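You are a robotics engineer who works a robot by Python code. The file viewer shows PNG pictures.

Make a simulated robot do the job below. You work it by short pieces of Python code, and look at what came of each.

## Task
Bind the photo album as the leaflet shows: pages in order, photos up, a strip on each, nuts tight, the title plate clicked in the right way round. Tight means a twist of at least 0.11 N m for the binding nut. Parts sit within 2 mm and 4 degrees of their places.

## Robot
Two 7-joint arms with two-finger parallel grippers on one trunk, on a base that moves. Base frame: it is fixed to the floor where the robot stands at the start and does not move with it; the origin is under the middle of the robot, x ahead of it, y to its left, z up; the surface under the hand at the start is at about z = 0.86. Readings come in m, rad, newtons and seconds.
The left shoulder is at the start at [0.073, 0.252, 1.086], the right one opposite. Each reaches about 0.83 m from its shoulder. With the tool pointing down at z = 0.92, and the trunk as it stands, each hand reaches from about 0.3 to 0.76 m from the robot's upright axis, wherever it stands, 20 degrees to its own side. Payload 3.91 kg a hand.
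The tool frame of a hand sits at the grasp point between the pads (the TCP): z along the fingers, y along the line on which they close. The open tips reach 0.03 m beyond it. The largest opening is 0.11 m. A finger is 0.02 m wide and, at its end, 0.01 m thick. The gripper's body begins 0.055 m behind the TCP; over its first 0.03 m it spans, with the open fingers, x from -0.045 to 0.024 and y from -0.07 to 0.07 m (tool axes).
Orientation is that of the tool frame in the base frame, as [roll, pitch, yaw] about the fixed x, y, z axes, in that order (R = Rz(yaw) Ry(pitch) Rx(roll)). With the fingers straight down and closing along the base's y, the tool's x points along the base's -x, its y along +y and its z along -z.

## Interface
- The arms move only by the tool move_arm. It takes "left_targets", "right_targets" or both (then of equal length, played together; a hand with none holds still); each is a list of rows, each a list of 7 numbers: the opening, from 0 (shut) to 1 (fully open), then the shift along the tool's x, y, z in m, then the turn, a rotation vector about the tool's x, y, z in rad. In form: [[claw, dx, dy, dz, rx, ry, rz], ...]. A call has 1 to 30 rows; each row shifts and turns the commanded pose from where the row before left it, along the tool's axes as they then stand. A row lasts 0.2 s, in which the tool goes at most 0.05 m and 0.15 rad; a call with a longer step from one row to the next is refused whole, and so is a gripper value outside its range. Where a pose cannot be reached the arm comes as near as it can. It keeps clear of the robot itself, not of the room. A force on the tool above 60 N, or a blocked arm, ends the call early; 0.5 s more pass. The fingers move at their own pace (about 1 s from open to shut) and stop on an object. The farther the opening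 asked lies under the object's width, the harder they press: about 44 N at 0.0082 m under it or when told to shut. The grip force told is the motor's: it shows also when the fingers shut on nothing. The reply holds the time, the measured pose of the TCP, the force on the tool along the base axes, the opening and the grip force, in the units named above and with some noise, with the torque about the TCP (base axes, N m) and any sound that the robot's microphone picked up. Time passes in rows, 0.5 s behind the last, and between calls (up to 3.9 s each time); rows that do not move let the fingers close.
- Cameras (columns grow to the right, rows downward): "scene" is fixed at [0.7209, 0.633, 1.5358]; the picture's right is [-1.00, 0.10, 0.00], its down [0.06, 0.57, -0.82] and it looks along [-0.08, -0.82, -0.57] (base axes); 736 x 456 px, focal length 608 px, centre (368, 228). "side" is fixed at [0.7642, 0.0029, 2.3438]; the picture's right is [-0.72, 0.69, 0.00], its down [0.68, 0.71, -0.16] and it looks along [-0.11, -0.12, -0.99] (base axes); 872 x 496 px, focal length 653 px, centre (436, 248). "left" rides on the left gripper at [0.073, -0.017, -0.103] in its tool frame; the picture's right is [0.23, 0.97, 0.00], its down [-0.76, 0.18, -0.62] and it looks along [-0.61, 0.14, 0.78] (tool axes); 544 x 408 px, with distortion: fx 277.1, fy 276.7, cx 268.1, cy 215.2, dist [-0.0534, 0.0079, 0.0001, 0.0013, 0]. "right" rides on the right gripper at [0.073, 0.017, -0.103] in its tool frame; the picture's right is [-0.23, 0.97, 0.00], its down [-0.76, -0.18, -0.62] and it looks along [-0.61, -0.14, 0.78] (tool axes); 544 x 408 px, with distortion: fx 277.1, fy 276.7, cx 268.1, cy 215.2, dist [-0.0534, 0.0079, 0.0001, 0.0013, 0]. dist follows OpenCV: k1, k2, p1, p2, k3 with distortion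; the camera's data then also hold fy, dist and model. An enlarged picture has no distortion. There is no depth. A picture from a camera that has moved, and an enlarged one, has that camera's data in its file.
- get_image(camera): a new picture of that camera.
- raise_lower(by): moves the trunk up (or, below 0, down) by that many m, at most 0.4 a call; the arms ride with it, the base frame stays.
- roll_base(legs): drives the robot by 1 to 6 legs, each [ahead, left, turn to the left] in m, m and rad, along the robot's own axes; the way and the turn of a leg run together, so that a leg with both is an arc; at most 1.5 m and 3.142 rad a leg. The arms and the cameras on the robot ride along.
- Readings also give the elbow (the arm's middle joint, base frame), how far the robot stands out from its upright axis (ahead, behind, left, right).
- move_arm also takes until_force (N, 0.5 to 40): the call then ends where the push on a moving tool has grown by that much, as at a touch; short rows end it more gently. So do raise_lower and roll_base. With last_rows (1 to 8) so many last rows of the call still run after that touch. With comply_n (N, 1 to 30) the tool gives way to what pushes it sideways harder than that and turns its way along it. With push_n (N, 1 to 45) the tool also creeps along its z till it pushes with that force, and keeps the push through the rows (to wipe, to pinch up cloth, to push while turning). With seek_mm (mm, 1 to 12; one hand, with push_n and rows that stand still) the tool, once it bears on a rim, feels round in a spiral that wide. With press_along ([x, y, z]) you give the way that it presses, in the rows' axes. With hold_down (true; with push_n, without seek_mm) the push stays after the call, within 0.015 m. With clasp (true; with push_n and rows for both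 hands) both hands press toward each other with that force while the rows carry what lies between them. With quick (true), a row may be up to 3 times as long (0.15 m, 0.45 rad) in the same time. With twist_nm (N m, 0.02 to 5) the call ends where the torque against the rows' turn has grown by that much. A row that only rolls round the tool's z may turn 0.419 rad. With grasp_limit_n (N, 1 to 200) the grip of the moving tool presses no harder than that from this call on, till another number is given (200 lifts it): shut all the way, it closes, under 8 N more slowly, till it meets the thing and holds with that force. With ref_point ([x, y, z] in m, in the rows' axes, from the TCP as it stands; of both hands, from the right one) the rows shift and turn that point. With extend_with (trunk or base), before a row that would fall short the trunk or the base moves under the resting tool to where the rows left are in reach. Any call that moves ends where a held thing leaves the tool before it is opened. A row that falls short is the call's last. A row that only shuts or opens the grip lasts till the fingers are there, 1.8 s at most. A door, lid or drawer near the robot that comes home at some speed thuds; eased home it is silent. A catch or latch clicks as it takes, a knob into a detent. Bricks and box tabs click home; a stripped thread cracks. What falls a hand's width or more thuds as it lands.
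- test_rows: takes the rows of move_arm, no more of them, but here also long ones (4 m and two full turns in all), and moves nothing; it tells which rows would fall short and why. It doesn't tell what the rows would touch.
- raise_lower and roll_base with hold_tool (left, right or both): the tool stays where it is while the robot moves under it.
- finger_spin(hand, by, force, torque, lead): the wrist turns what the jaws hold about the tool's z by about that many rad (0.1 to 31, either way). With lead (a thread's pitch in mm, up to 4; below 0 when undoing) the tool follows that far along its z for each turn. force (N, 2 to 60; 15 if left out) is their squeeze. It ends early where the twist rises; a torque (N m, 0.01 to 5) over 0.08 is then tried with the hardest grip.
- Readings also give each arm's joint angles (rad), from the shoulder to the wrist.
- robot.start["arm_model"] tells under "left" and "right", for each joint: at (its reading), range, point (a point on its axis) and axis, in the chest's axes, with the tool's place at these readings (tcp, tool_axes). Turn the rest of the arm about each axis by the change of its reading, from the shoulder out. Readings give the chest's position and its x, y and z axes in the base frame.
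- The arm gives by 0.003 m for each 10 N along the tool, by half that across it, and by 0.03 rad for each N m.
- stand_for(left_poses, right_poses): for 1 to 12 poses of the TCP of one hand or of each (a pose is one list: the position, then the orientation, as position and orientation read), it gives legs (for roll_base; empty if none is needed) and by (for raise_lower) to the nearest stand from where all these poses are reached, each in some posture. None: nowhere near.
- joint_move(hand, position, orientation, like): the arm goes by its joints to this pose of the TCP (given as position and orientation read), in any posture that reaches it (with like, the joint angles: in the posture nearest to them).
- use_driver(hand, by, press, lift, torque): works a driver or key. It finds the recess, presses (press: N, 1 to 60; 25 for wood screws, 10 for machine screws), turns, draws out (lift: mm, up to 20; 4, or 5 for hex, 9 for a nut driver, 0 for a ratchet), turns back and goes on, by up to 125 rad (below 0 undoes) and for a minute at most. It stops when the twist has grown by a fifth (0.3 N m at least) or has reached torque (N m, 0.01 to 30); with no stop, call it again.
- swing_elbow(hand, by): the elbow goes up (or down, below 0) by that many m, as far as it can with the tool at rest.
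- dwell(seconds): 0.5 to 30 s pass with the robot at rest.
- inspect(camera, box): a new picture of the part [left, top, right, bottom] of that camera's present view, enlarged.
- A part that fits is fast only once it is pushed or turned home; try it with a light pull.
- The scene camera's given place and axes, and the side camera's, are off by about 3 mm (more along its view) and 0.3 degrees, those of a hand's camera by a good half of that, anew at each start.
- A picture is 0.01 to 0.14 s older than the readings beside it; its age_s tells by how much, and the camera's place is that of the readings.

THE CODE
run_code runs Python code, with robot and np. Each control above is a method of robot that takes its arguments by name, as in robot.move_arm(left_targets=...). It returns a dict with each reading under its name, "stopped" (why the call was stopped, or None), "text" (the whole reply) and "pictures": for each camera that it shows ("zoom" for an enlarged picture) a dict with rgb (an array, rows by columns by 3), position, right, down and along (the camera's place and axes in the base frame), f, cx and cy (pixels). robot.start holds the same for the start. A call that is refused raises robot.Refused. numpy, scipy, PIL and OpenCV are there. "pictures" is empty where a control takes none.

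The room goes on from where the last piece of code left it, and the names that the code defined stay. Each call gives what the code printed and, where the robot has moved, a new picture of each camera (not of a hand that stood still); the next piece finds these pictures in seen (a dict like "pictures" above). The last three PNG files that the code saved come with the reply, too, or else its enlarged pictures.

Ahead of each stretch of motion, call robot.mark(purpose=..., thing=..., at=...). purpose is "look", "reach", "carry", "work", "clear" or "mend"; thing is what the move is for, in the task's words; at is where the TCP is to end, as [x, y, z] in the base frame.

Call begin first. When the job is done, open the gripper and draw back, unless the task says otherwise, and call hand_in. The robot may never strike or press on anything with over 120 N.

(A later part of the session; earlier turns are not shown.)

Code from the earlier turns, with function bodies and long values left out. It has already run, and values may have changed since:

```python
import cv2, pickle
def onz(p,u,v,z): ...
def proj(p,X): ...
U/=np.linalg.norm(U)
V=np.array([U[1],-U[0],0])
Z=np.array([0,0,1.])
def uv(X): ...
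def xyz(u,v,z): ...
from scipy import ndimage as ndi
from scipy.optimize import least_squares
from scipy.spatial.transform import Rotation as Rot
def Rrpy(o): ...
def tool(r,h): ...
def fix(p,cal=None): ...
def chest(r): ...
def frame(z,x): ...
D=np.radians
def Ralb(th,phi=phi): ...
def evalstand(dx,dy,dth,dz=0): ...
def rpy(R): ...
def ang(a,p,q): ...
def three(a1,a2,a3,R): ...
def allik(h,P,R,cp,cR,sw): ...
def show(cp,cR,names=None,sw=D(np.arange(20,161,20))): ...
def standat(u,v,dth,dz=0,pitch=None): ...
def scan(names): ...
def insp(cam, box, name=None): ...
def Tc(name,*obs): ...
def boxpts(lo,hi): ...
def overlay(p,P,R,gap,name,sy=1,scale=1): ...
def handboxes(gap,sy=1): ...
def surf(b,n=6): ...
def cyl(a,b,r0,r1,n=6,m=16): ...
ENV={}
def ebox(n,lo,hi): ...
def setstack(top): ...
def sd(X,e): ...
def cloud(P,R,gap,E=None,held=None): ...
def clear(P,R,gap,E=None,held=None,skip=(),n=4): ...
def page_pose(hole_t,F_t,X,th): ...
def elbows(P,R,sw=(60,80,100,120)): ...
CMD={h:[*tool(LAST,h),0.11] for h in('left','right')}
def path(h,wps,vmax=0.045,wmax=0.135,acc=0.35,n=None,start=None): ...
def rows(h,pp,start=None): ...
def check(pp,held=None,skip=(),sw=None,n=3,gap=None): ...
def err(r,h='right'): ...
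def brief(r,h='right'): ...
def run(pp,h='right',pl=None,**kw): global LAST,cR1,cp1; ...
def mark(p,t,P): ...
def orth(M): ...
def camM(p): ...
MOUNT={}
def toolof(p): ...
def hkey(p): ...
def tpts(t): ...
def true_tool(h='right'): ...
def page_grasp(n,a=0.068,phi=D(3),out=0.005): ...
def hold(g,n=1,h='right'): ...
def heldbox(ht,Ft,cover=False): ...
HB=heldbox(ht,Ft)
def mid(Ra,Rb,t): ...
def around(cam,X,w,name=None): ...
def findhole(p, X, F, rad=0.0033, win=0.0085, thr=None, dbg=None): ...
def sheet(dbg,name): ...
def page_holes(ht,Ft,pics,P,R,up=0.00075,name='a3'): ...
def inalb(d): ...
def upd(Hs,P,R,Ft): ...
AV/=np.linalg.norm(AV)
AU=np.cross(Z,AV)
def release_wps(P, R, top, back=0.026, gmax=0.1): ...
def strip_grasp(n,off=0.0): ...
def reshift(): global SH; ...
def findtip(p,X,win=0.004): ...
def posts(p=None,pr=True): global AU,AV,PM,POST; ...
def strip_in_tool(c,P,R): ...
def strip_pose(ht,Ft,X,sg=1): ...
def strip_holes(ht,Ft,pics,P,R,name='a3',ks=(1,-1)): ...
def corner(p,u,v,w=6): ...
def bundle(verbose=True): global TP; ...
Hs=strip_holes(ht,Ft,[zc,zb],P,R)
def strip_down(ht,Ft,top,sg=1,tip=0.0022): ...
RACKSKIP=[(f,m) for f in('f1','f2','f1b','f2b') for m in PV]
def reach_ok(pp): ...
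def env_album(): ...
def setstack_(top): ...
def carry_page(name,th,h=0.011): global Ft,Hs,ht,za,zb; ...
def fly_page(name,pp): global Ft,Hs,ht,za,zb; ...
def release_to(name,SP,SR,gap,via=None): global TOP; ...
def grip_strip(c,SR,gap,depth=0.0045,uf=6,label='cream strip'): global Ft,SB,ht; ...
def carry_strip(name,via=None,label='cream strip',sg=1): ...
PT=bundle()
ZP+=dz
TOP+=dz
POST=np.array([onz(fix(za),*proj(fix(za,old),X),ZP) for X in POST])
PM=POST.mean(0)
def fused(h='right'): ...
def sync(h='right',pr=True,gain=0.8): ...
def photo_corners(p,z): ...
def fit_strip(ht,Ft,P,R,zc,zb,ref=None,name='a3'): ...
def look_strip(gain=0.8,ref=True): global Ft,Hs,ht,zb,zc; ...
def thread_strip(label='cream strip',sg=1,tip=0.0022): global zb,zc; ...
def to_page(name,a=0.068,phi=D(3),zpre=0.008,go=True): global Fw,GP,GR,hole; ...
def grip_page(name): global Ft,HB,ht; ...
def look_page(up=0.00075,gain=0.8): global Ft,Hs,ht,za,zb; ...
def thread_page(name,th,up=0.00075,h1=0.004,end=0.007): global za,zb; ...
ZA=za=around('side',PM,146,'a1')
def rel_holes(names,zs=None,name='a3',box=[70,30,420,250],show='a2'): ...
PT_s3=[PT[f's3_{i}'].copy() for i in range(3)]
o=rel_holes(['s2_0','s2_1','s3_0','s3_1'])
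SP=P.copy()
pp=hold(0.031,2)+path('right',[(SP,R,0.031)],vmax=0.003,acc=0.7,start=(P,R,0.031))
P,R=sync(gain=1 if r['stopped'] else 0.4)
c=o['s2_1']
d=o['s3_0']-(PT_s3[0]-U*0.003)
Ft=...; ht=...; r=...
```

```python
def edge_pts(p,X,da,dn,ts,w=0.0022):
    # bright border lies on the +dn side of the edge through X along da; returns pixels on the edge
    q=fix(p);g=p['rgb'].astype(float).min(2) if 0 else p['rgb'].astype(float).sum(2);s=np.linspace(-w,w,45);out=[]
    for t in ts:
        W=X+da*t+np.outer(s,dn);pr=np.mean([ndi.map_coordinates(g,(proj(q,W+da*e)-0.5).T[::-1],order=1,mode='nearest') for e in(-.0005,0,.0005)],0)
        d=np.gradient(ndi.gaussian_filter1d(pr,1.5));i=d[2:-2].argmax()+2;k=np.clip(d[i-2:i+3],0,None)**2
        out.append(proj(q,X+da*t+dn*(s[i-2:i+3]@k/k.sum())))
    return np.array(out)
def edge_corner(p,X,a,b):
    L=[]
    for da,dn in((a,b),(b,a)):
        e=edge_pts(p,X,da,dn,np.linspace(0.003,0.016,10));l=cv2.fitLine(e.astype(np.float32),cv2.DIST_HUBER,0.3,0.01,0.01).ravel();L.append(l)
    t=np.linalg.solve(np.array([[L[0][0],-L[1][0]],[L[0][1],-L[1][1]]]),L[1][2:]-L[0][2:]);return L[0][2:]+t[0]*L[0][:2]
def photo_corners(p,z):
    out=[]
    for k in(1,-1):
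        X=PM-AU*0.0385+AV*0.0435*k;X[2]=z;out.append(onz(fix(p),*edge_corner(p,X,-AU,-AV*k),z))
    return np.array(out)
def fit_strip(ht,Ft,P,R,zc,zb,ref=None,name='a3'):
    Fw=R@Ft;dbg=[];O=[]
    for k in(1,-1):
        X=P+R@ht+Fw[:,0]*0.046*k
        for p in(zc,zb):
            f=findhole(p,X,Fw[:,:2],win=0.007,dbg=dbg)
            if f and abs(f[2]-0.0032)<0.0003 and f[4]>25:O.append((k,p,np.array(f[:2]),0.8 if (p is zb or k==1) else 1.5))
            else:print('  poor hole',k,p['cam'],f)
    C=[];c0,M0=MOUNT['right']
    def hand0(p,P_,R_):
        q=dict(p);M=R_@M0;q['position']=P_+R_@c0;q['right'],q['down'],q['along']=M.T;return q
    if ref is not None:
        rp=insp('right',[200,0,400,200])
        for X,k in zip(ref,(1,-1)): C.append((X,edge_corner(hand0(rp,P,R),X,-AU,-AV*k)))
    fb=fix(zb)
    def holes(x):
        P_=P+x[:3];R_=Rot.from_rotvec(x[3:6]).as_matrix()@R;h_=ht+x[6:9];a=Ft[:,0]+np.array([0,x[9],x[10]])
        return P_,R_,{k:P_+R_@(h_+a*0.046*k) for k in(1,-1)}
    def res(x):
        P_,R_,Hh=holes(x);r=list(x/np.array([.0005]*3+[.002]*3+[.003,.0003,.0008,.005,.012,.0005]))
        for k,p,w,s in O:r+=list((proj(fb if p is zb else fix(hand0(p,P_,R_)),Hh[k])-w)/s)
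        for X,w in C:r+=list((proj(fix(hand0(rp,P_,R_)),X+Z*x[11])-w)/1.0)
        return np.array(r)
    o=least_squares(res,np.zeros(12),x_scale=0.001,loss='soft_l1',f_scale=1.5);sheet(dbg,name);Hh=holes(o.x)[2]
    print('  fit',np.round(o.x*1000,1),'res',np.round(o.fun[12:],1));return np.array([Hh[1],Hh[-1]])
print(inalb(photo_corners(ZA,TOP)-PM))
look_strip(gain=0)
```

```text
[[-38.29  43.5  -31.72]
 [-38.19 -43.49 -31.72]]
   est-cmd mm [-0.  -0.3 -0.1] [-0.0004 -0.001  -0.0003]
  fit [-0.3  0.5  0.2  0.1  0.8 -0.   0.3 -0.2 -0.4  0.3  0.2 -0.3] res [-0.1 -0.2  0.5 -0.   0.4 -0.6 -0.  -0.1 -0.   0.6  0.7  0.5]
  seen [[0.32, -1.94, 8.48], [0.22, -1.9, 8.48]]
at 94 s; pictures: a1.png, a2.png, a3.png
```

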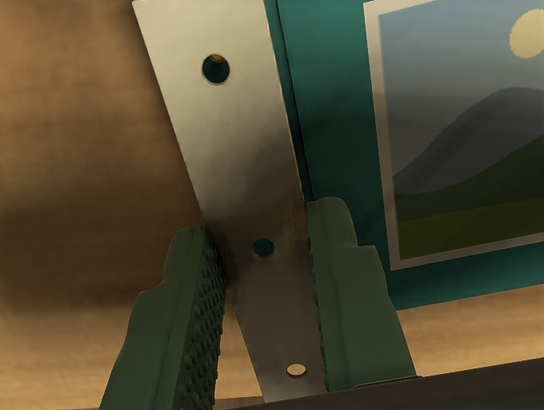

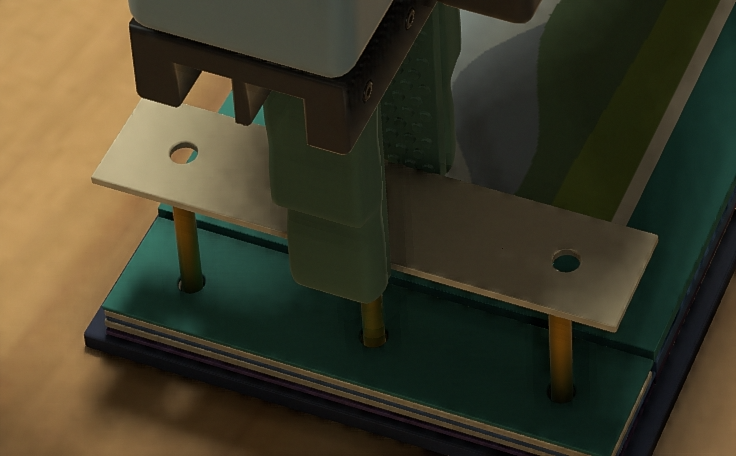

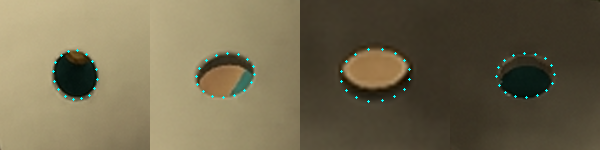

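```python
thread_strip()
```

```text
t 96.4 uvz [0.4804 0.566  0.9097] err mm [-0.   0.5 -1.7] rot [ 0.005   0.0029 -0.0005] F [0.8, -1.4, 0.1] T [-0.06, -0.02, -0.01] gap 0.0259 43.8 
   q [1.674, -0.176, -1.843, 0.991, -1.548, 1.288, 1.489] elbow [0.182 0.556 1.181] chest z 1.2401 stopped None
   >> right joints allow a turn about the tool's z of: [1.396, -4.363]
   est-cmd mm [-0.2  1.5 -0.4] [0.0039 0.0025 0.0007]
at 96 s; pictures: scene, right, side, a1.png, a2.png
```

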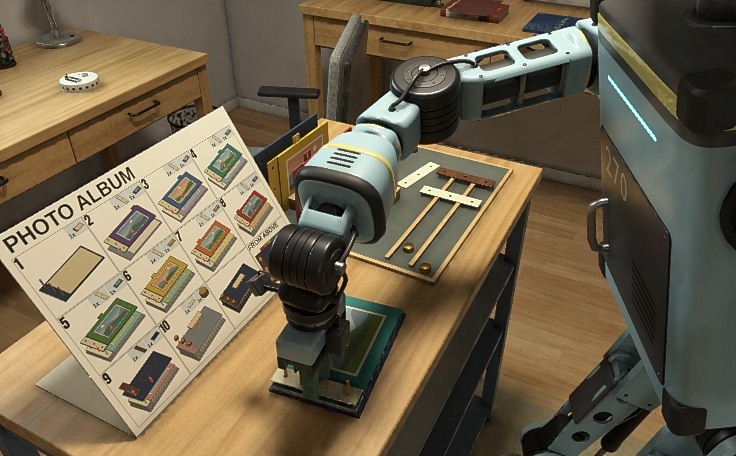

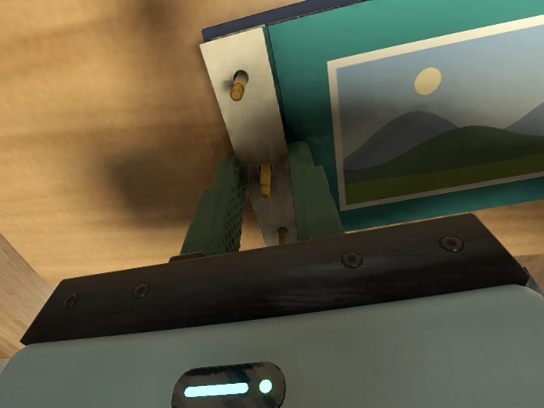

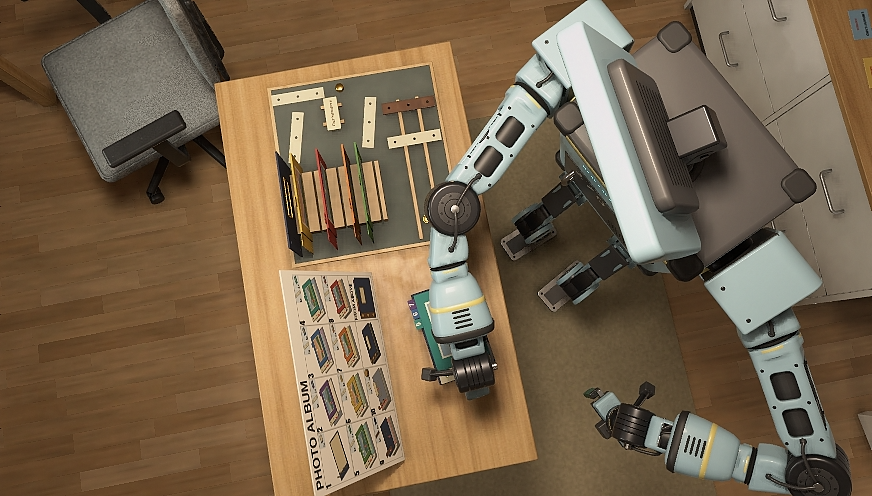

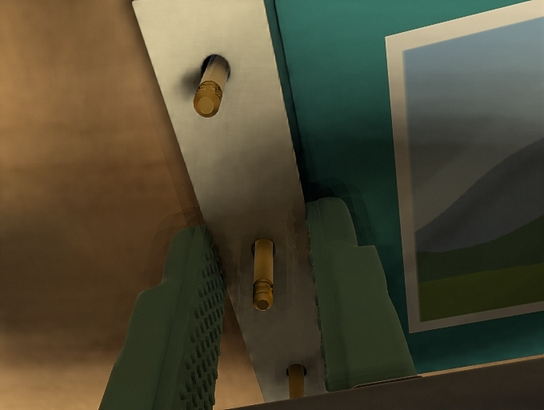

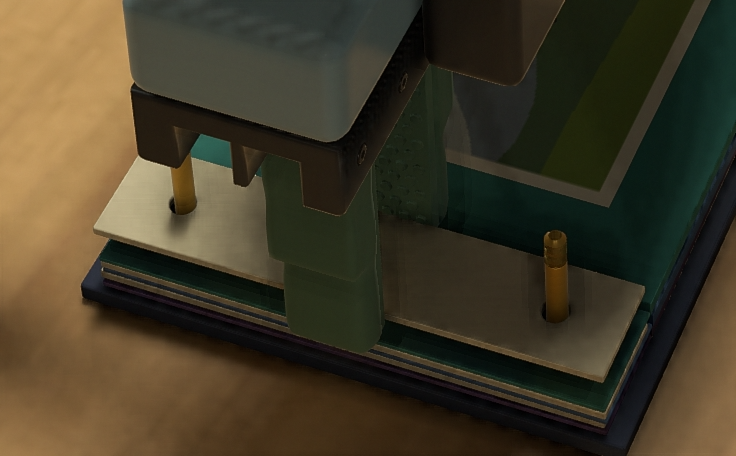

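```python
if to_page('green',a=0.066,phi=D(6)):
    za=around('side',PM,146,'a1');zb=around('scene',PM-Z*0.02,123,'a2');posts(za)
    if grip_page('green'):
        pp=carry_page('green',12);ok=reach_ok(pp)
```

```text
17 rows [(12.0, ('f1', 'green'), 16), (12.2, ('f2', 'green'), 16), (13.8, ('f1', 'orange'), 16), (21.0, ('drv', 'plate'), 16), (32.4, ('drv', 'nut3'), 16), (34.7, ('drv', 'tray'), 16)]
  reach 0.319 0.591 every row is in reach
  reach 0.319 0.591 every row is in reach
t 101.6 uvz [-0.0759  0.726   0.941 ] err mm [ 3.2  1.8 -2. ] rot [ 0.0039  0.001  -0.0015] F [0.0, 0.7, 0.8] T [0.01, 0.0, -0.02] gap 0.0146 0.1 
   q [1.482, 1.374, -2.145, 1.278, 0.391, 1.325, -2.44] elbow [-0.29   0.521  1.191] chest z 1.2397 stopped None
   >> right joints allow a turn about the tool's z of: [5.411, -0.524]
   est-cmd mm [ 3.4  1.9 -1.4] [ 0.0034  0.001  -0.0012]
  post moved [0.04 0.77 0.  ] d 3.1  post moved [0.12 0.83 0.  ] d 3.0  post moved [0.27 0.8  0.  ] d 3.1
  PM [0.481  0.5669 0.9114] span 0.09201426875933692
t 102.8 uvz [-0.0438  0.7235  0.9342] err mm [-2.7 -0.7 -0.8] rot [-0.0025  0.0039  0.0026] F [-0.6, 0.6, -0.1] T [-0.01, 0.03, 0.02] gap 0.0146 0.1 
   q [1.464, 1.346, -2.121, 1.34, 0.41, 1.241, -2.471] elbow [-0.279  0.528  1.185] chest z 1.2396 stopped None
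   >> right joints allow a turn about the tool's z of: [5.585, -0.524]
   est-cmd mm [-3.1 -0.3 -1. ] [-0.0033  0.0038  0.0015]
t 103.3 uvz [-0.0439  0.7235  0.9344] err mm [-1.  -0.6  0. ] rot [-0.0005  0.0027  0.0017] F [0.6, 0.1, 0.1] T [-0.01, -0.02, -0.03] gap 0.0028 44.4 
   q [1.464, 1.346, -2.121, 1.34, 0.41, 1.243, -2.471] elbow [-0.279  0.528  1.185] chest z 1.2396 stopped None
   >> right joints allow a turn about the tool's z of: [5.585, -0.524]
19 rows [(12.4, ('held', 'posts'), 18), (23.3, ('held', 'orange'), 0), (27.0, ('drv', 'plate'), 0), (32.6, ('wrist', 'nut3'), 0), (36.5, ('f2', 'rack'), 0), (36.6, ('f1', 'rack'), 0), (39.0, ('held', 'album'), 18)]
  reach 0.345 0.531 every row is in reach
at 103 s; pictures: scene, right, side, a1.png, a2.png
```

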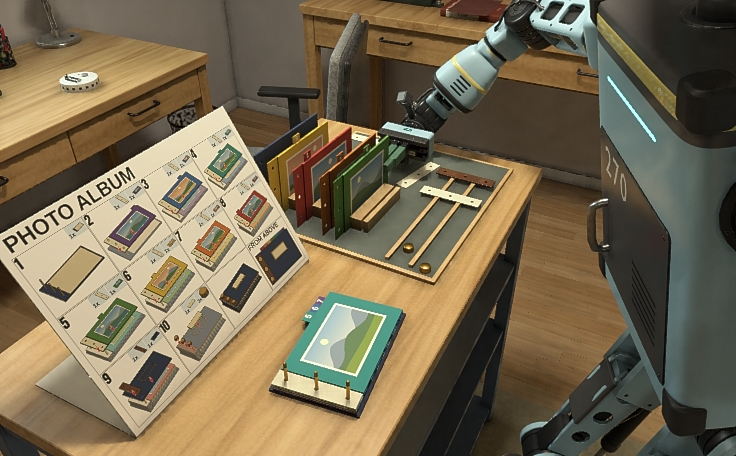

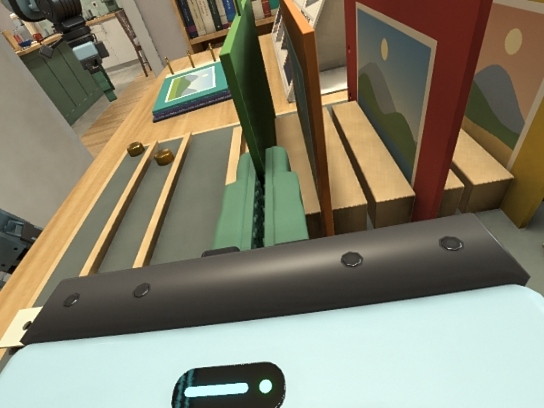

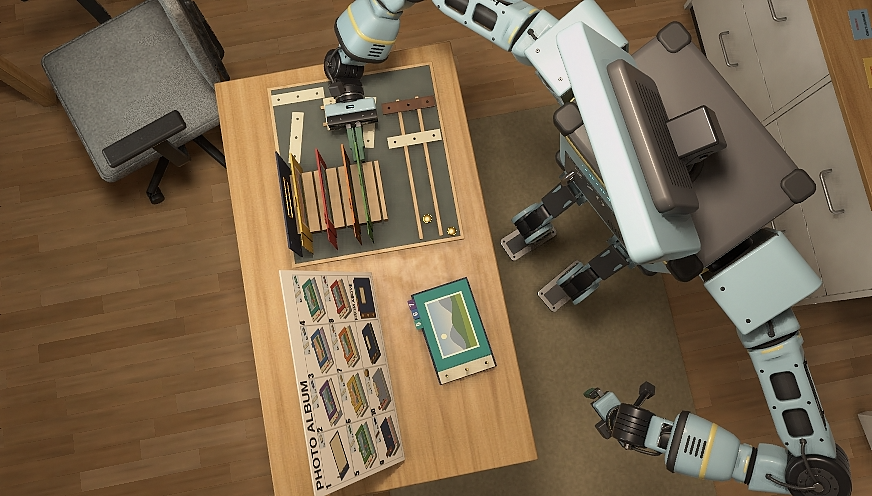

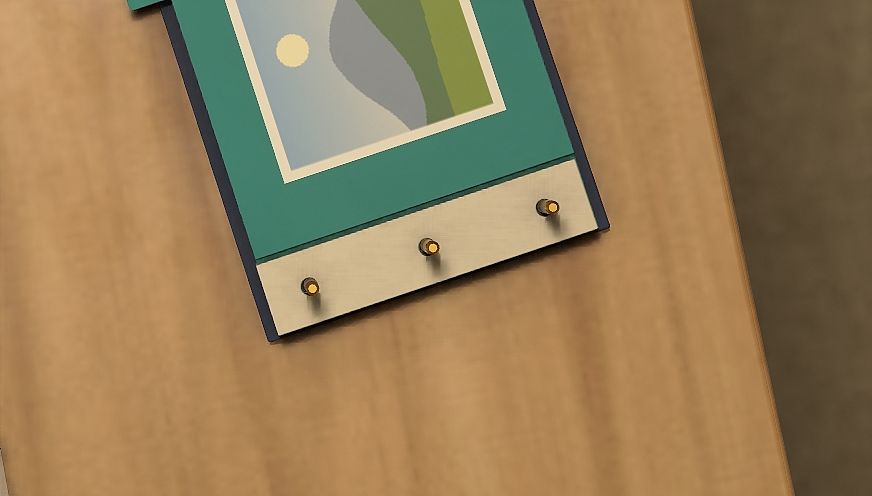

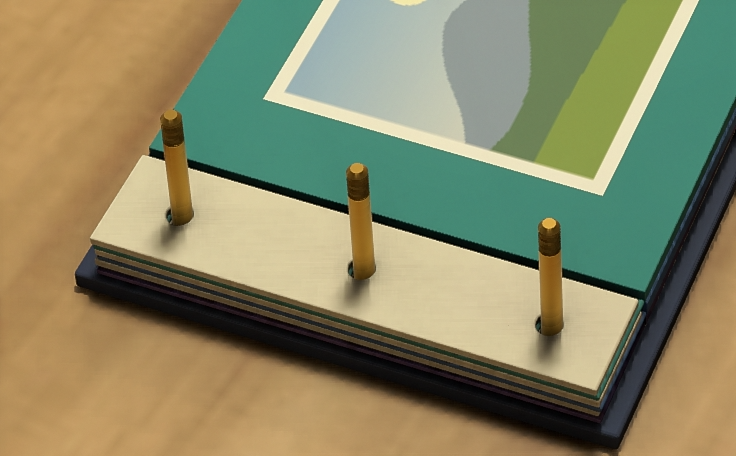

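```python
def carry_page(name,th,h=0.011,front=False):
    env_album();P,R=CMD['right'][:2];v=uv(P)[1]
    HP_,HR_=page_pose(ht,Ft,PM+Z*h,D(th));ENV.pop(name,None)
    if front: wps=[(P+Z*0.047,R,0),(P+Z*0.08-V*0.03+U*0.02,mid(R,HR_,0.06),0),(xyz(0.14,0.62+0.3*(v-0.7),1.055),mid(R,HR_,0.55),0)]
    else: wps=[(P+Z*0.05,R,0),(P+Z*0.15,R,0),(xyz(0.07,0.655+0.4*(v-0.78),1.115),mid(R,HR_,0.4),0)]
    wps+=[(HP_+Z*0.06-U*0.012,mid(R,HR_,0.97),0),(HP_+Z*0.02,HR_,0),(HP_,HR_,0)]
    pp=path('right',wps,vmax=0.042)
    check(pp,held=HB,skip=[('held','rack'),('held','tray'),('held','rimL'),('held','table')]+RACKSKIP,sw=100,n=7,gap=0.004)
    print('  over rack',[round(float(sd(p+surf(HB,9)@r.T,ENV['rack']).min())*1000) for p,r,g in pp[:9]],[round(float((p-P)@V)*1000) for p,r,g in pp[:9]])
    return pp
pp=carry_page('green',12,front=True)
if reach_ok(pp):
    fly_page('green',pp)
    if np.abs(inalb(Hs-POST)[:,:2]).max()<5 and inalb(Hs-POST)[:,2].min()>5: thread_page('green',12)
```

```text
17 rows [(12.4, ('held', 'posts'), 16), (23.3, ('held', 'orange'), 0), (26.8, ('drv', 'plate'), 0), (29.8, ('body', 'orange'), 3), (32.5, ('wrist', 'nut3'), 0), (36.4, ('f1', 'rack'), 0), (36.4, ('f2', 'rack'), 0)]
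  over rack [-14, 12, 41, 57, 74, 93, 112, 130, 147] [0, 0, -20, -42, -56, -68, -77, -86, -94]
  reach 0.366 0.532 every row is in reach
t 107.2 uvz [0.2917 0.597  0.9628] err mm [ 0.8 -0.7 -1.4] rot [-0.0019 -0.0024  0.0025] F [0.2, 0.0, -0.9] T [-0.07, -0.02, 0.0] gap 0.0028 43.8 
   q [1.489, 0.892, -1.888, 1.857, 0.335, 0.367, -0.801] elbow [-0.16   0.609  1.154] chest z 1.2402 stopped None
   >> right joints allow a turn about the tool's z of: [4.363, -3.316]
   est-cmd mm [ 0.5 -1.5 -0.7] [-0.0027 -0.0036  0.0032]
     side d 6.24 res 0.03 n 48     scene d 6.53 res 0.04 n 48  vs model [ 0.6 -1.2 -0.3] ray miss 0.0
     side d 6.27 res 0.04 n 48     scene d 6.39 res 0.04 n 48  vs model [ 0.4 -1.2 -0.2] ray miss 0.0
     side d 6.29 res 0.04 n 48     scene d 6.39 res 0.05 n 48  vs model [ 0.2 -1.2 -0.2] ray miss 0.02
[[ 1.25 -2.68  9.65]
 [ 1.02 -2.71  9.64]
 [ 0.69 -2.66  9.52]]
t 108.0 uvz [0.2898 0.5976 0.9569] err mm [-0.5 -0.6 -0.5] rot [ 0.0013  0.0009 -0.002 ] F [-0.1, 0.7, -0.9] T [-0.05, 0.01, 0.0] gap 0.0028 43.9 
   q [1.463, 0.892, -1.873, 1.841, 0.339, 0.377, -0.813] elbow [-0.157  0.605  1.147] chest z 1.2402 stopped None
   >> right joints allow a turn about the tool's z of: [4.363, -3.316]
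   est-cmd mm [-0.8 -0.1 -0.3] [ 0.0016  0.0008 -0.0017]
     side d 6.34 res 0.04 n 48     scene d 6.54 res 0.05 n 48  vs model [-0.3  0.3  0. ] ray miss 0.03
     side d 6.32 res 0.04 n 48     scene d 6.40 res 0.03 n 48  vs model [-0.2  0.3  0.1] ray miss 0.0
     side d 6.25 res 0.02 n 48     scene d 6.40 res 0.06 n 48  vs model [-0.1  0.3  0.2] ray miss 0.02
[[-0.73  0.29  3.95]
 [-0.56  0.25  4.1 ]
 [-0.43  0.29  4.18]]
7 rows [(17.6, ('body', 'rails'), 6), (18.3, ('body', 'rimL'), 6), (23.1, ('body', 'tray'), 6), (23.7, ('body', 'table'), 6)]
t 109.9 uvz [0.2918 0.5974 0.9278] err mm [ 1.2 -0.9 -0.8] rot [ 0.002  -0.0001  0.0025] F [1.0, 0.4, -0.6] T [-0.04, 0.06, -0.03] gap 0.0028 44.1 
   q [1.395, 0.855, -1.859, 1.768, 0.325, 0.415, -0.846] elbow [-0.15   0.602  1.13 ] chest z 1.2402 stopped None
   >> right joints allow a turn about the tool's z of: [4.363, -3.316]
   est-cmd mm [ 0.3 -1.1  0.4] [ 0.0023 -0.0004  0.0038]
at 110 s; pictures: scene, right, side, a3.png, a1.png, a2.png
```

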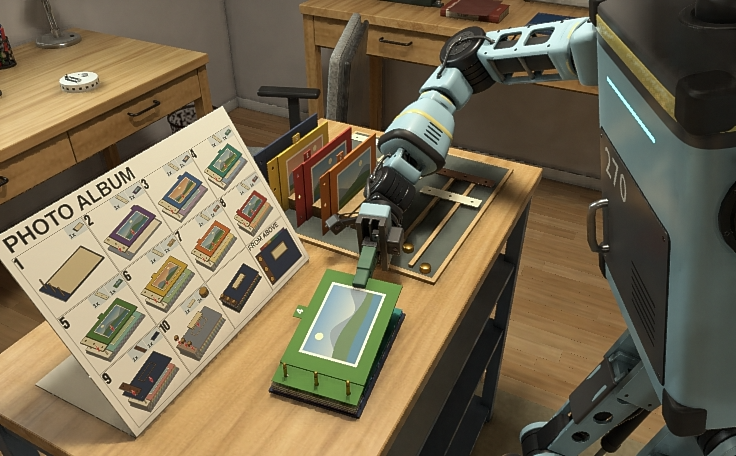

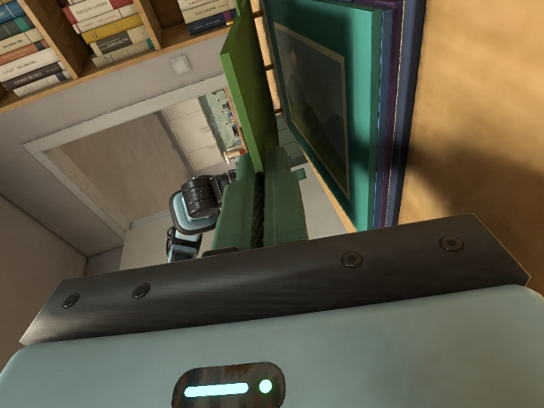

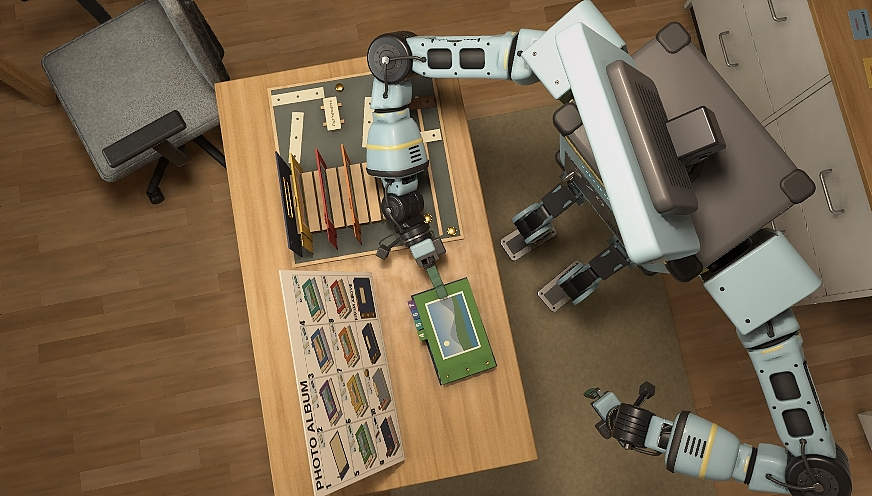

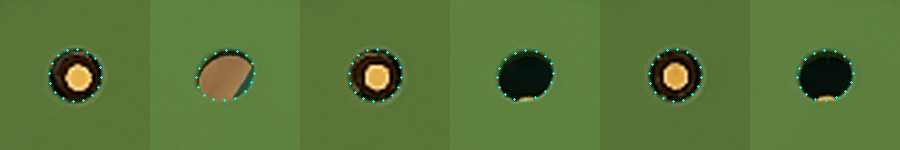

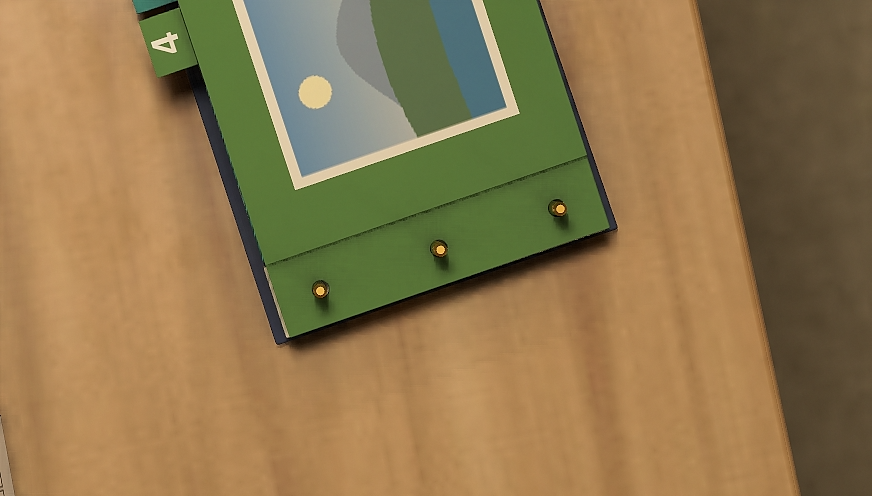

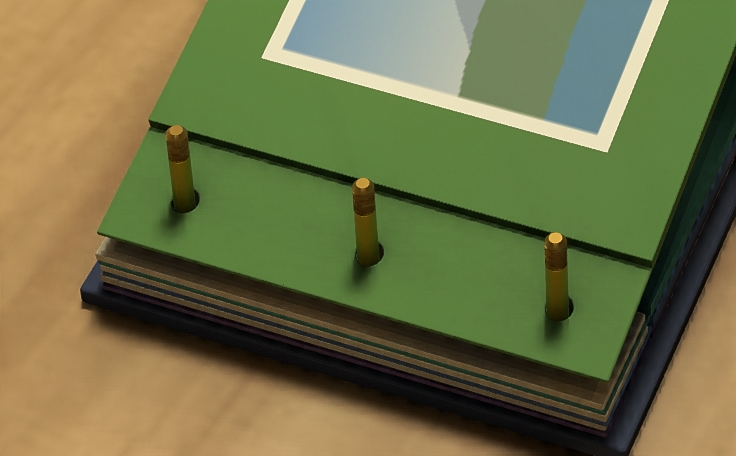

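```python
c,SR=strip_grasp('s3');print(uv(c),uv(SR[:,0]))
if release_to('green page',c+Z*0.04,SR,0.036,via=[(xyz(0.08,0.597,0.965),0.7)]):
    ZA=za=around('side',PM,146,'a1');posts(za)
    o=rel_holes(['s3_0','s3_1','s3_2'])
    if 's3_0' in o and 's3_1' in o:
        d=o['s3_0']-o['s3_1'];d[2]=0;print('dir',uv(d/np.linalg.norm(d)));c=o['s3_1'];SR=frame(-Z,d/np.linalg.norm(d)+SR[:,0])
        if grip_strip(c,SR,0.036): carry_strip('s3')
```

```text
[-0.0617  0.5933  0.8803] [0.0002 1.     0.    ]
g 0.059000000000000045
21 rows [(4.1, ('f1', 'album'), 0), (5.6, ('f1b', 'album'), 0), (11.0, ('f2', 's3'), 20), (12.4, ('f1', 's3'), 20), (13.4, ('f1', 'rails'), 20), (13.4, ('f2', 'rails'), 20), (17.9, ('body', 'rails'), 0), (18.6, ('body', 'rimL'), 0)]
  reach 0.301 0.453 every row is in reach
t 115.5 uvz [-0.0627  0.5937  0.9192] err mm [-0.9  0.3 -1.1] rot [-0.003   0.0056  0.0017] F [0.1, 0.1, -0.6] T [-0.02, -0.01, -0.02] gap 0.0359 0.0 
   q [2.1, 1.587, -2.335, 2.313, -1.906, 1.23, 1.239] elbow [-0.326  0.475  1.223] chest z 1.2407 stopped None
   >> right joints allow a turn about the tool's z of: [1.745, -4.189]
   est-cmd mm [-0.6  0.4 -0.2] [-0.0024  0.0044  0.0022]
  post moved [ 0.97 -0.39  0.  ] d 3.1  post moved [ 0.87 -0.43  0.  ] d 3.0  post moved [ 0.69 -0.38  0.  ] d 3.1
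  PM [0.4818 0.5663 0.9114] span 0.09200304350962175
   s3_0 vs model [ 0.21 -0.53  0.  ] d 6.22 in tool [45.1 -0.4 39.9]
   s3_1 vs model [-0.06 -0.48  0.  ] d 6.22 in tool [-0.9 -0.2 39.8]
dir [0.0061 1.     0.    ]
t 116.7 uvz [-0.0617  0.5934  0.904 ] err mm [ 0.1  0.5 -1.3] rot [ 0.005  -0.0006 -0.0033] F [-0.2, -0.1, 0.0] T [-0.05, 0.01, 0.02] gap 0.0359 0.0 
   q [2.059, 1.552, -2.358, 2.288, -1.93, 1.178, 1.26] elbow [-0.323  0.483  1.221] chest z 1.2407 stopped None
   >> right joints allow a turn about the tool's z of: [1.745, -4.189]
   est-cmd mm [-0.3  0.  -0.6] [ 0.0053 -0.0018 -0.0021]
t 117.2 uvz [-0.0617  0.5933  0.904 ] err mm [ 0.3  0.4 -0.8] rot [ 0.0007  0.0008 -0.0016] F [-0.1, -0.3, 0.0] T [0.0, -0.01, 0.01] gap 0.0258 43.7 
   q [2.061, 1.55, -2.358, 2.288, -1.93, 1.178, 1.26] elbow [-0.323  0.483  1.221] chest z 1.2407 stopped None
   >> right joints allow a turn about the tool's z of: [1.745, -4.189]
   est-cmd mm [ 0.2  0.2 -0.1] [ 0.001  -0.0004 -0.0005]
  in tool [-0.      0.      0.0244]
14 rows [(6.0, ('held', 'posts'), 13), (11.0, ('f1', 'posts'), 13), (11.0, ('f2', 'posts'), 13), (30.6, ('f1', 'album'), 13), (30.6, ('f2', 'album'), 13), (33.1, ('f1b', 'posts'), 13)]
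  reach 0.301 0.587 every row is in reach
t 120.7 uvz [0.4817 0.5651 0.9443] err mm [-0.1 -1.4 -0.5] rot [-0.003   0.001  -0.0034] F [-0.3, -0.5, 0.4] T [-0.01, 0.01, 0.02] gap 0.0258 43.8 
   q [1.744, -0.168, -1.836, 1.03, -1.487, 1.323, 1.499] elbow [0.18  0.562 1.215] chest z 1.2408 stopped None
   >> right joints allow a turn about the tool's z of: [1.571, -4.363]
   est-cmd mm [-0.4 -0.5  0.5] [-0.0033  0.     -0.0023]
  fit [-0.6 -0.1  0.5 -0.1  0.6  0.7  0.3  0.   0.1 -3.9  2.1 -0.3] res [ 0.2  0.2  0.2 -0.   0.1  0.2 -0.6  0.1 -0.3 -0.8  0.4  1.4]
  seen [[-0.59, -0.63, 9.83], [-0.85, -0.62, 9.83]]
at 121 s; pictures: scene, right, side, a1.png, a2.png, a3.png
```

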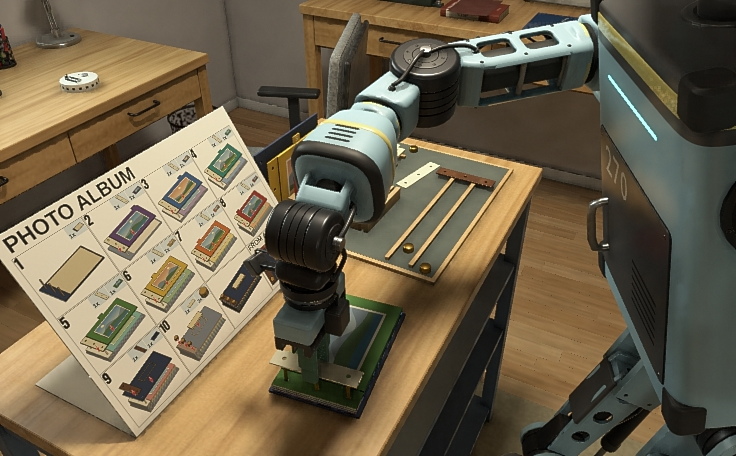

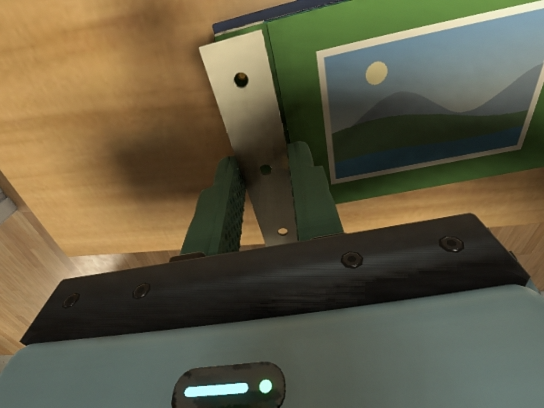

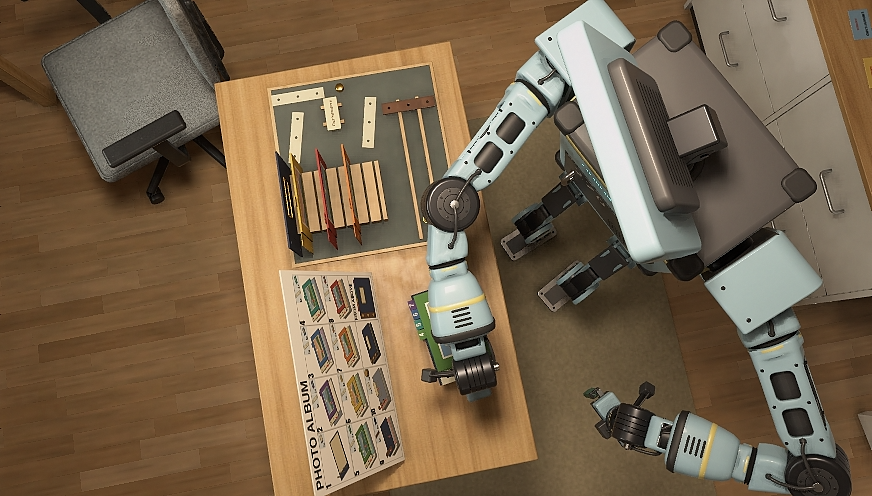

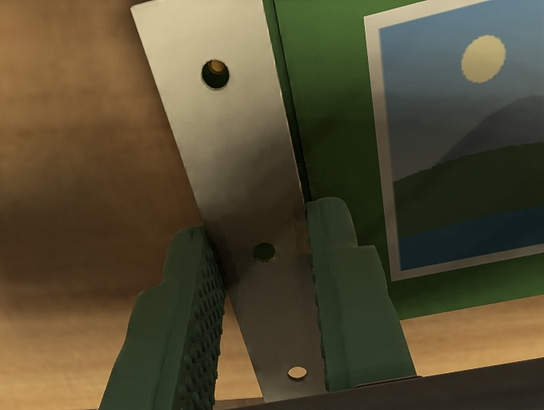

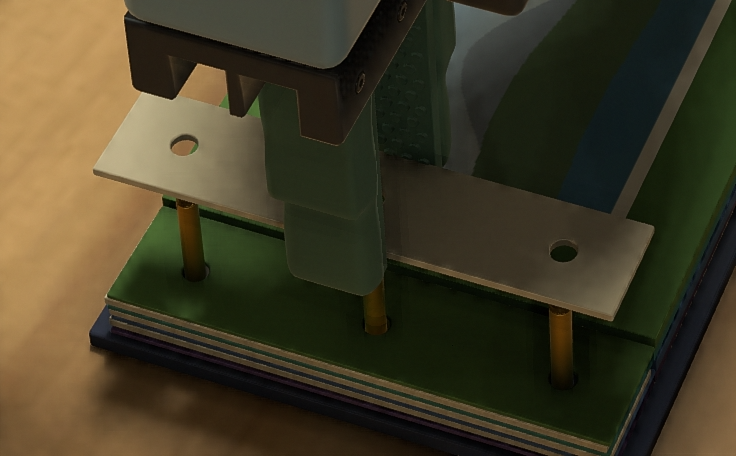

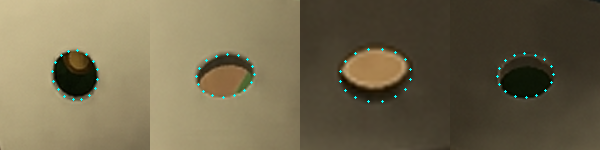

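```python
thread_strip()
p=insp('side',[470,130,660,320],'a3');q=fix(p)
sd0=dict(seen['side']);sd0['cam']='side';q=fix(sd0)
for n,(a,b,z) in dict(toe1=(500,241,0.03),toe2=(512,259,0.03),knee=(516,222,0.35),knee2=(516,222,0.5),chest_corner=(556,116,1.3),hip=(562,150,0.85),hip2=(562,150,0.95)).items():print(n,uv(onz(q,a,b,z)))
```

```text
t 122.6 uvz [0.4831 0.5677 0.9148] err mm [ 0.9  1.1 -1.1] rot [-0.0023  0.0009  0.0012] F [0.0, -0.4, 0.5] T [-0.05, 0.02, -0.04] gap 0.0258 44.1 
   q [1.688, -0.192, -1.862, 0.967, -1.511, 1.286, 1.473] elbow [0.185 0.555 1.189] chest z 1.2408 stopped None
   >> right joints allow a turn about the tool's z of: [1.571, -4.363]
   est-cmd mm [ 1.4  1.4 -0.1] [-0.002  -0.0001  0.0023]
toe1 [0.0814 0.3309 0.03  ]
toe2 [0.1531 0.3007 0.03  ]
knee [0.0796 0.3119 0.35  ]
knee2 [0.1063 0.3358 0.5   ]
chest_corner [0.0815 0.3626 1.3   ]
hip [0.0154 0.2504 0.85  ]
hip2 [0.0434 0.2758 0.95  ]
at 123 s; pictures: scene, right, side, a1.png, a2.png, a3.png
```

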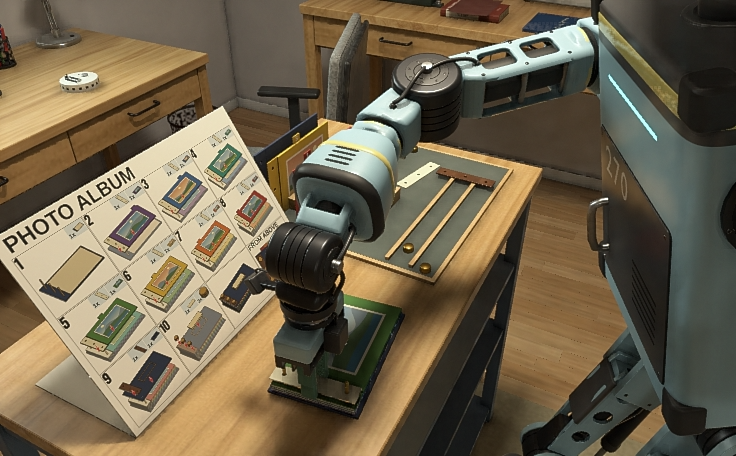

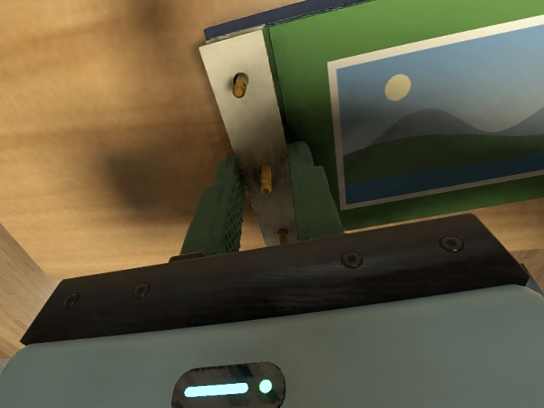

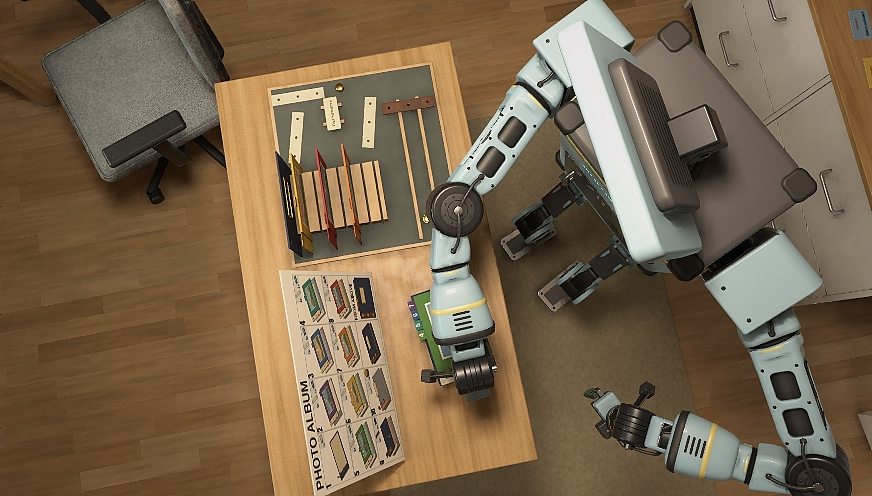

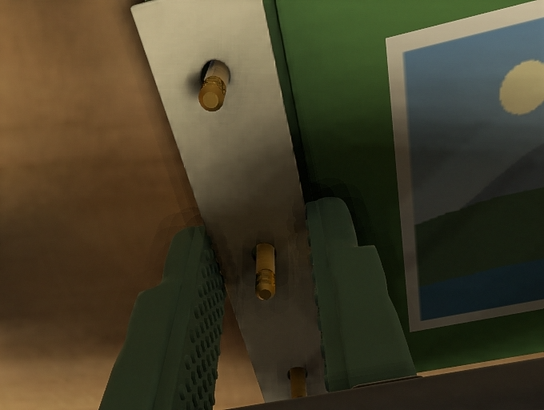

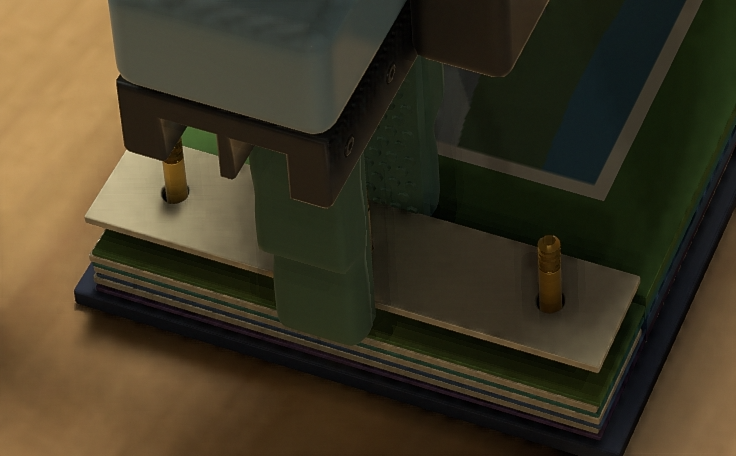

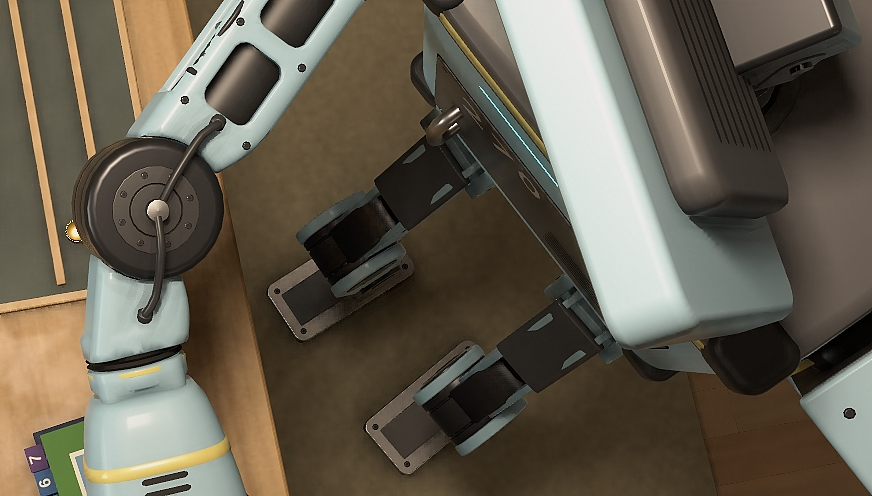

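```python
P,R=CMD['right'][:2]
GP,GR,hole,Fw=page_grasp('yellow',a=0.066,phi=D(9),out=0.004)
up=P.copy();up[2]=ZP+0.04
pp=hold(0.036,1)+path('right',[(up,R,0.036),(xyz(0.36,0.58,1.03),mid(R,GR,0.2),0.03)],vmax=0.047,start=(P,R,0.036))
check(pp[2:],sw=105)
mark('clear','cream strip',pp[-1][0]);r=run(pp)
mark('reach','yellow page',GP)
r=robot.roll_base(legs=[[0.0385,-0.0353,0.0]]);print(r['text']);LAST=r;cp1,cR1=chest(r);CP=cp1.copy();CP[2]=1.2405
print(uv(cp1+cR1@np.array([0.02,-0.252,0])))
sync(gain=1);CMD['left'][:2]=tool(r,'left')
```

```text
5 rows [(26.0, ('f2', 'posts'), 0), (28.0, ('f1', 'posts'), 0), (49.5, ('f1', 'album'), 0)]
t 124.8 uvz [0.3596 0.58   1.0289] err mm [-0.4 -0.  -1.1] rot [0.0006 0.0013 0.0013] F [0.1, 0.1, -0.2] T [0.01, -0.01, 0.01] gap 0.0304 0.0 
   q [1.984, 0.353, -1.852, 1.888, -1.749, 1.15, 1.662] elbow [0.02  0.632 1.283] chest z 1.2409 stopped None
   >> right joints allow a turn about the tool's z of: [1.396, -4.538]
t: 127.5
left_position: [0.5933, 0.3606, 0.8606]
left_orientation: [3.139, 0.003, 3.0]
left_wrist_force: [-0.4, -0.5, 0.9]
left_torque: [0.03, 0.03, 0.02]
left_finger_gap: 0.1102
left_grasp_force: 0.0
left_joint angles: [1.398, 1.365, -1.791, 2.204, 1.105, -1.141, 0.956]
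left_elbow: [0.4431, 0.5889, 1.1927]
right_position: [0.689, -0.0373, 1.0281]
right_orientation: [-2.965, -0.248, -0.236]
right_wrist_force: [0.3, -0.4, -0.9]
right_torque: [-0.02, -0.02, -0.02]
right_finger_gap: 0.0304
right_grasp_force: 0.0
right_joint angles: [1.983, 0.353, -1.852, 1.89, -1.749, 1.152, 1.663]
right_elbow: [0.5444, -0.3447, 1.2826]
trunk travel left (down, up): [-0.489, 0.026]
robot x, y, heading: [0.2515, 0.0375, -0.147]
stands out: [0.51, 0.28, 0.641, 0.404]
chest position: [0.2574, 0.0412, 1.2401]
chest axes: [[0.9632, -0.1382, -0.2306], [0.1421, 0.9899, 0.0], [0.2283, -0.0328, 0.973]]
stops so far: 1
stopped in leg 1: the robot was blocked (the scanner: something stands in the base's way); the commanded pose is now the measured one
[-0.0392  0.3178  1.2355]
   est-cmd mm [-3.7 10.6 -1.2] [0.0013 0.0012 0.0029]
at 127 s; pictures: scene, right, left, side
```

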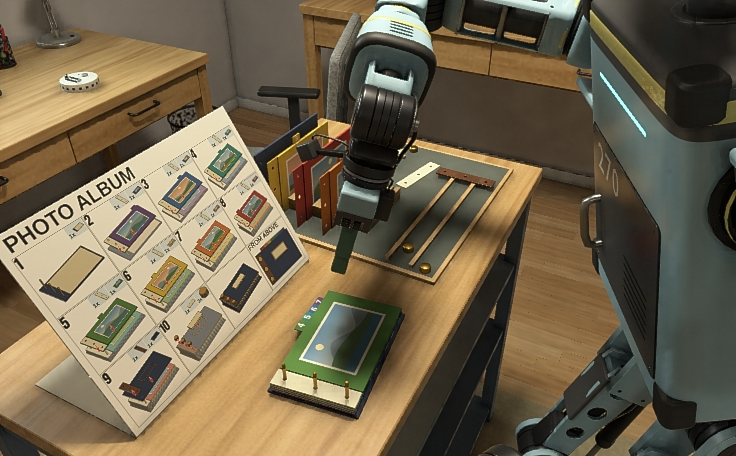

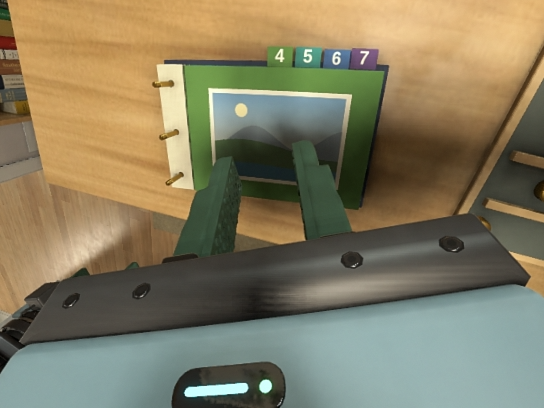

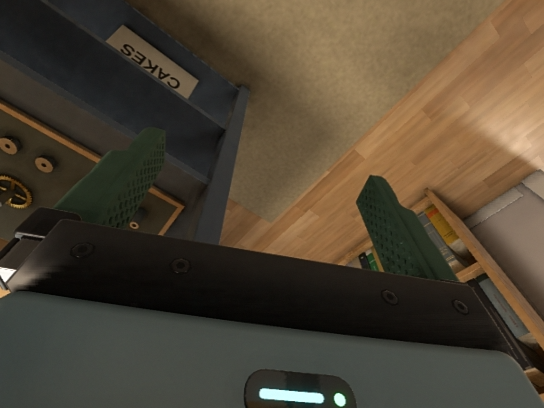

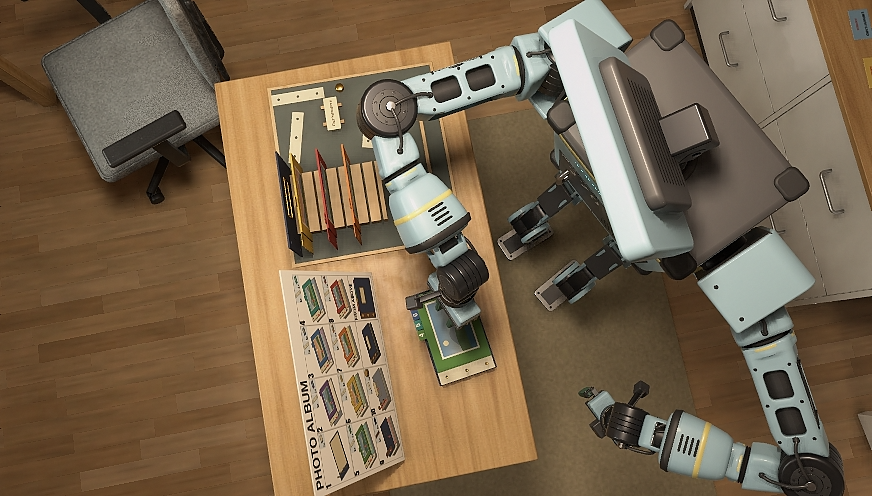

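```python
mark('reach','yellow page',GP)
r=robot.raise_lower(by=-0.065,hold_tool='right');print(r['text']);LAST=r;cp1,cR1=chest(r);CP=cp1.copy()
print(uv(cp1+cR1@np.array([0.02,-0.252,0])))
sync(gain=1);CMD['left'][:2]=tool(r,'left')
za=around('side',PM,146,'a1');zb=around('scene',PM-Z*0.02,123,'a2');posts(za)
```

```text
t: 129.2
left_position: [0.5933, 0.3612, 0.798]
left_orientation: [3.141, 0.003, 2.998]
left_wrist_force: [0.2, -0.2, 0.4]
left_torque: [0.0, 0.01, 0.01]
left_finger_gap: 0.1102
left_grasp_force: 0.1
left_joint angles: [0.852, 1.431, -1.038, 2.314, 1.04, -1.232, 0.934]
left_elbow: [0.4344, 0.5987, 1.1034]
right_position: [0.6877, -0.0369, 1.0307]
right_orientation: [-2.968, -0.25, -0.236]
right_wrist_force: [-0.9, -0.5, 0.2]
right_torque: [0.01, 0.02, -0.02]
right_finger_gap: 0.0304
right_grasp_force: 0.0
right_joint angles: [2.248, 0.391, -1.688, 1.997, -1.637, 1.312, 1.702]
right_elbow: [0.5657, -0.3563, 1.2366]
trunk travel left (down, up): [-0.424, 0.091]
robot x, y, heading: [0.2515, 0.0375, -0.147]
stands out: [0.509, 0.281, 0.649, 0.411]
chest position: [0.2922, 0.0358, 1.171]
chest axes: [[0.9024, -0.1295, -0.4109], [0.1421, 0.9899, 0.0], [0.4068, -0.0584, 0.9117]]
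stops so far: 1
[-0.0246  0.3485  1.1628]
   est-cmd mm [ 0.3 -0.1  2.4] [-0.0028  0.0002 -0.0012]
  post moved [0.92 1.2  0.  ] d 3.1  post moved [1.05 1.17 0.  ] d 3.1  post moved [1.1  1.15 0.  ] d 3.0
  PM [0.483  0.5673 0.9114] span 0.09204934594407929
at 129 s; pictures: scene, left, side, a1.png, a2.png
```

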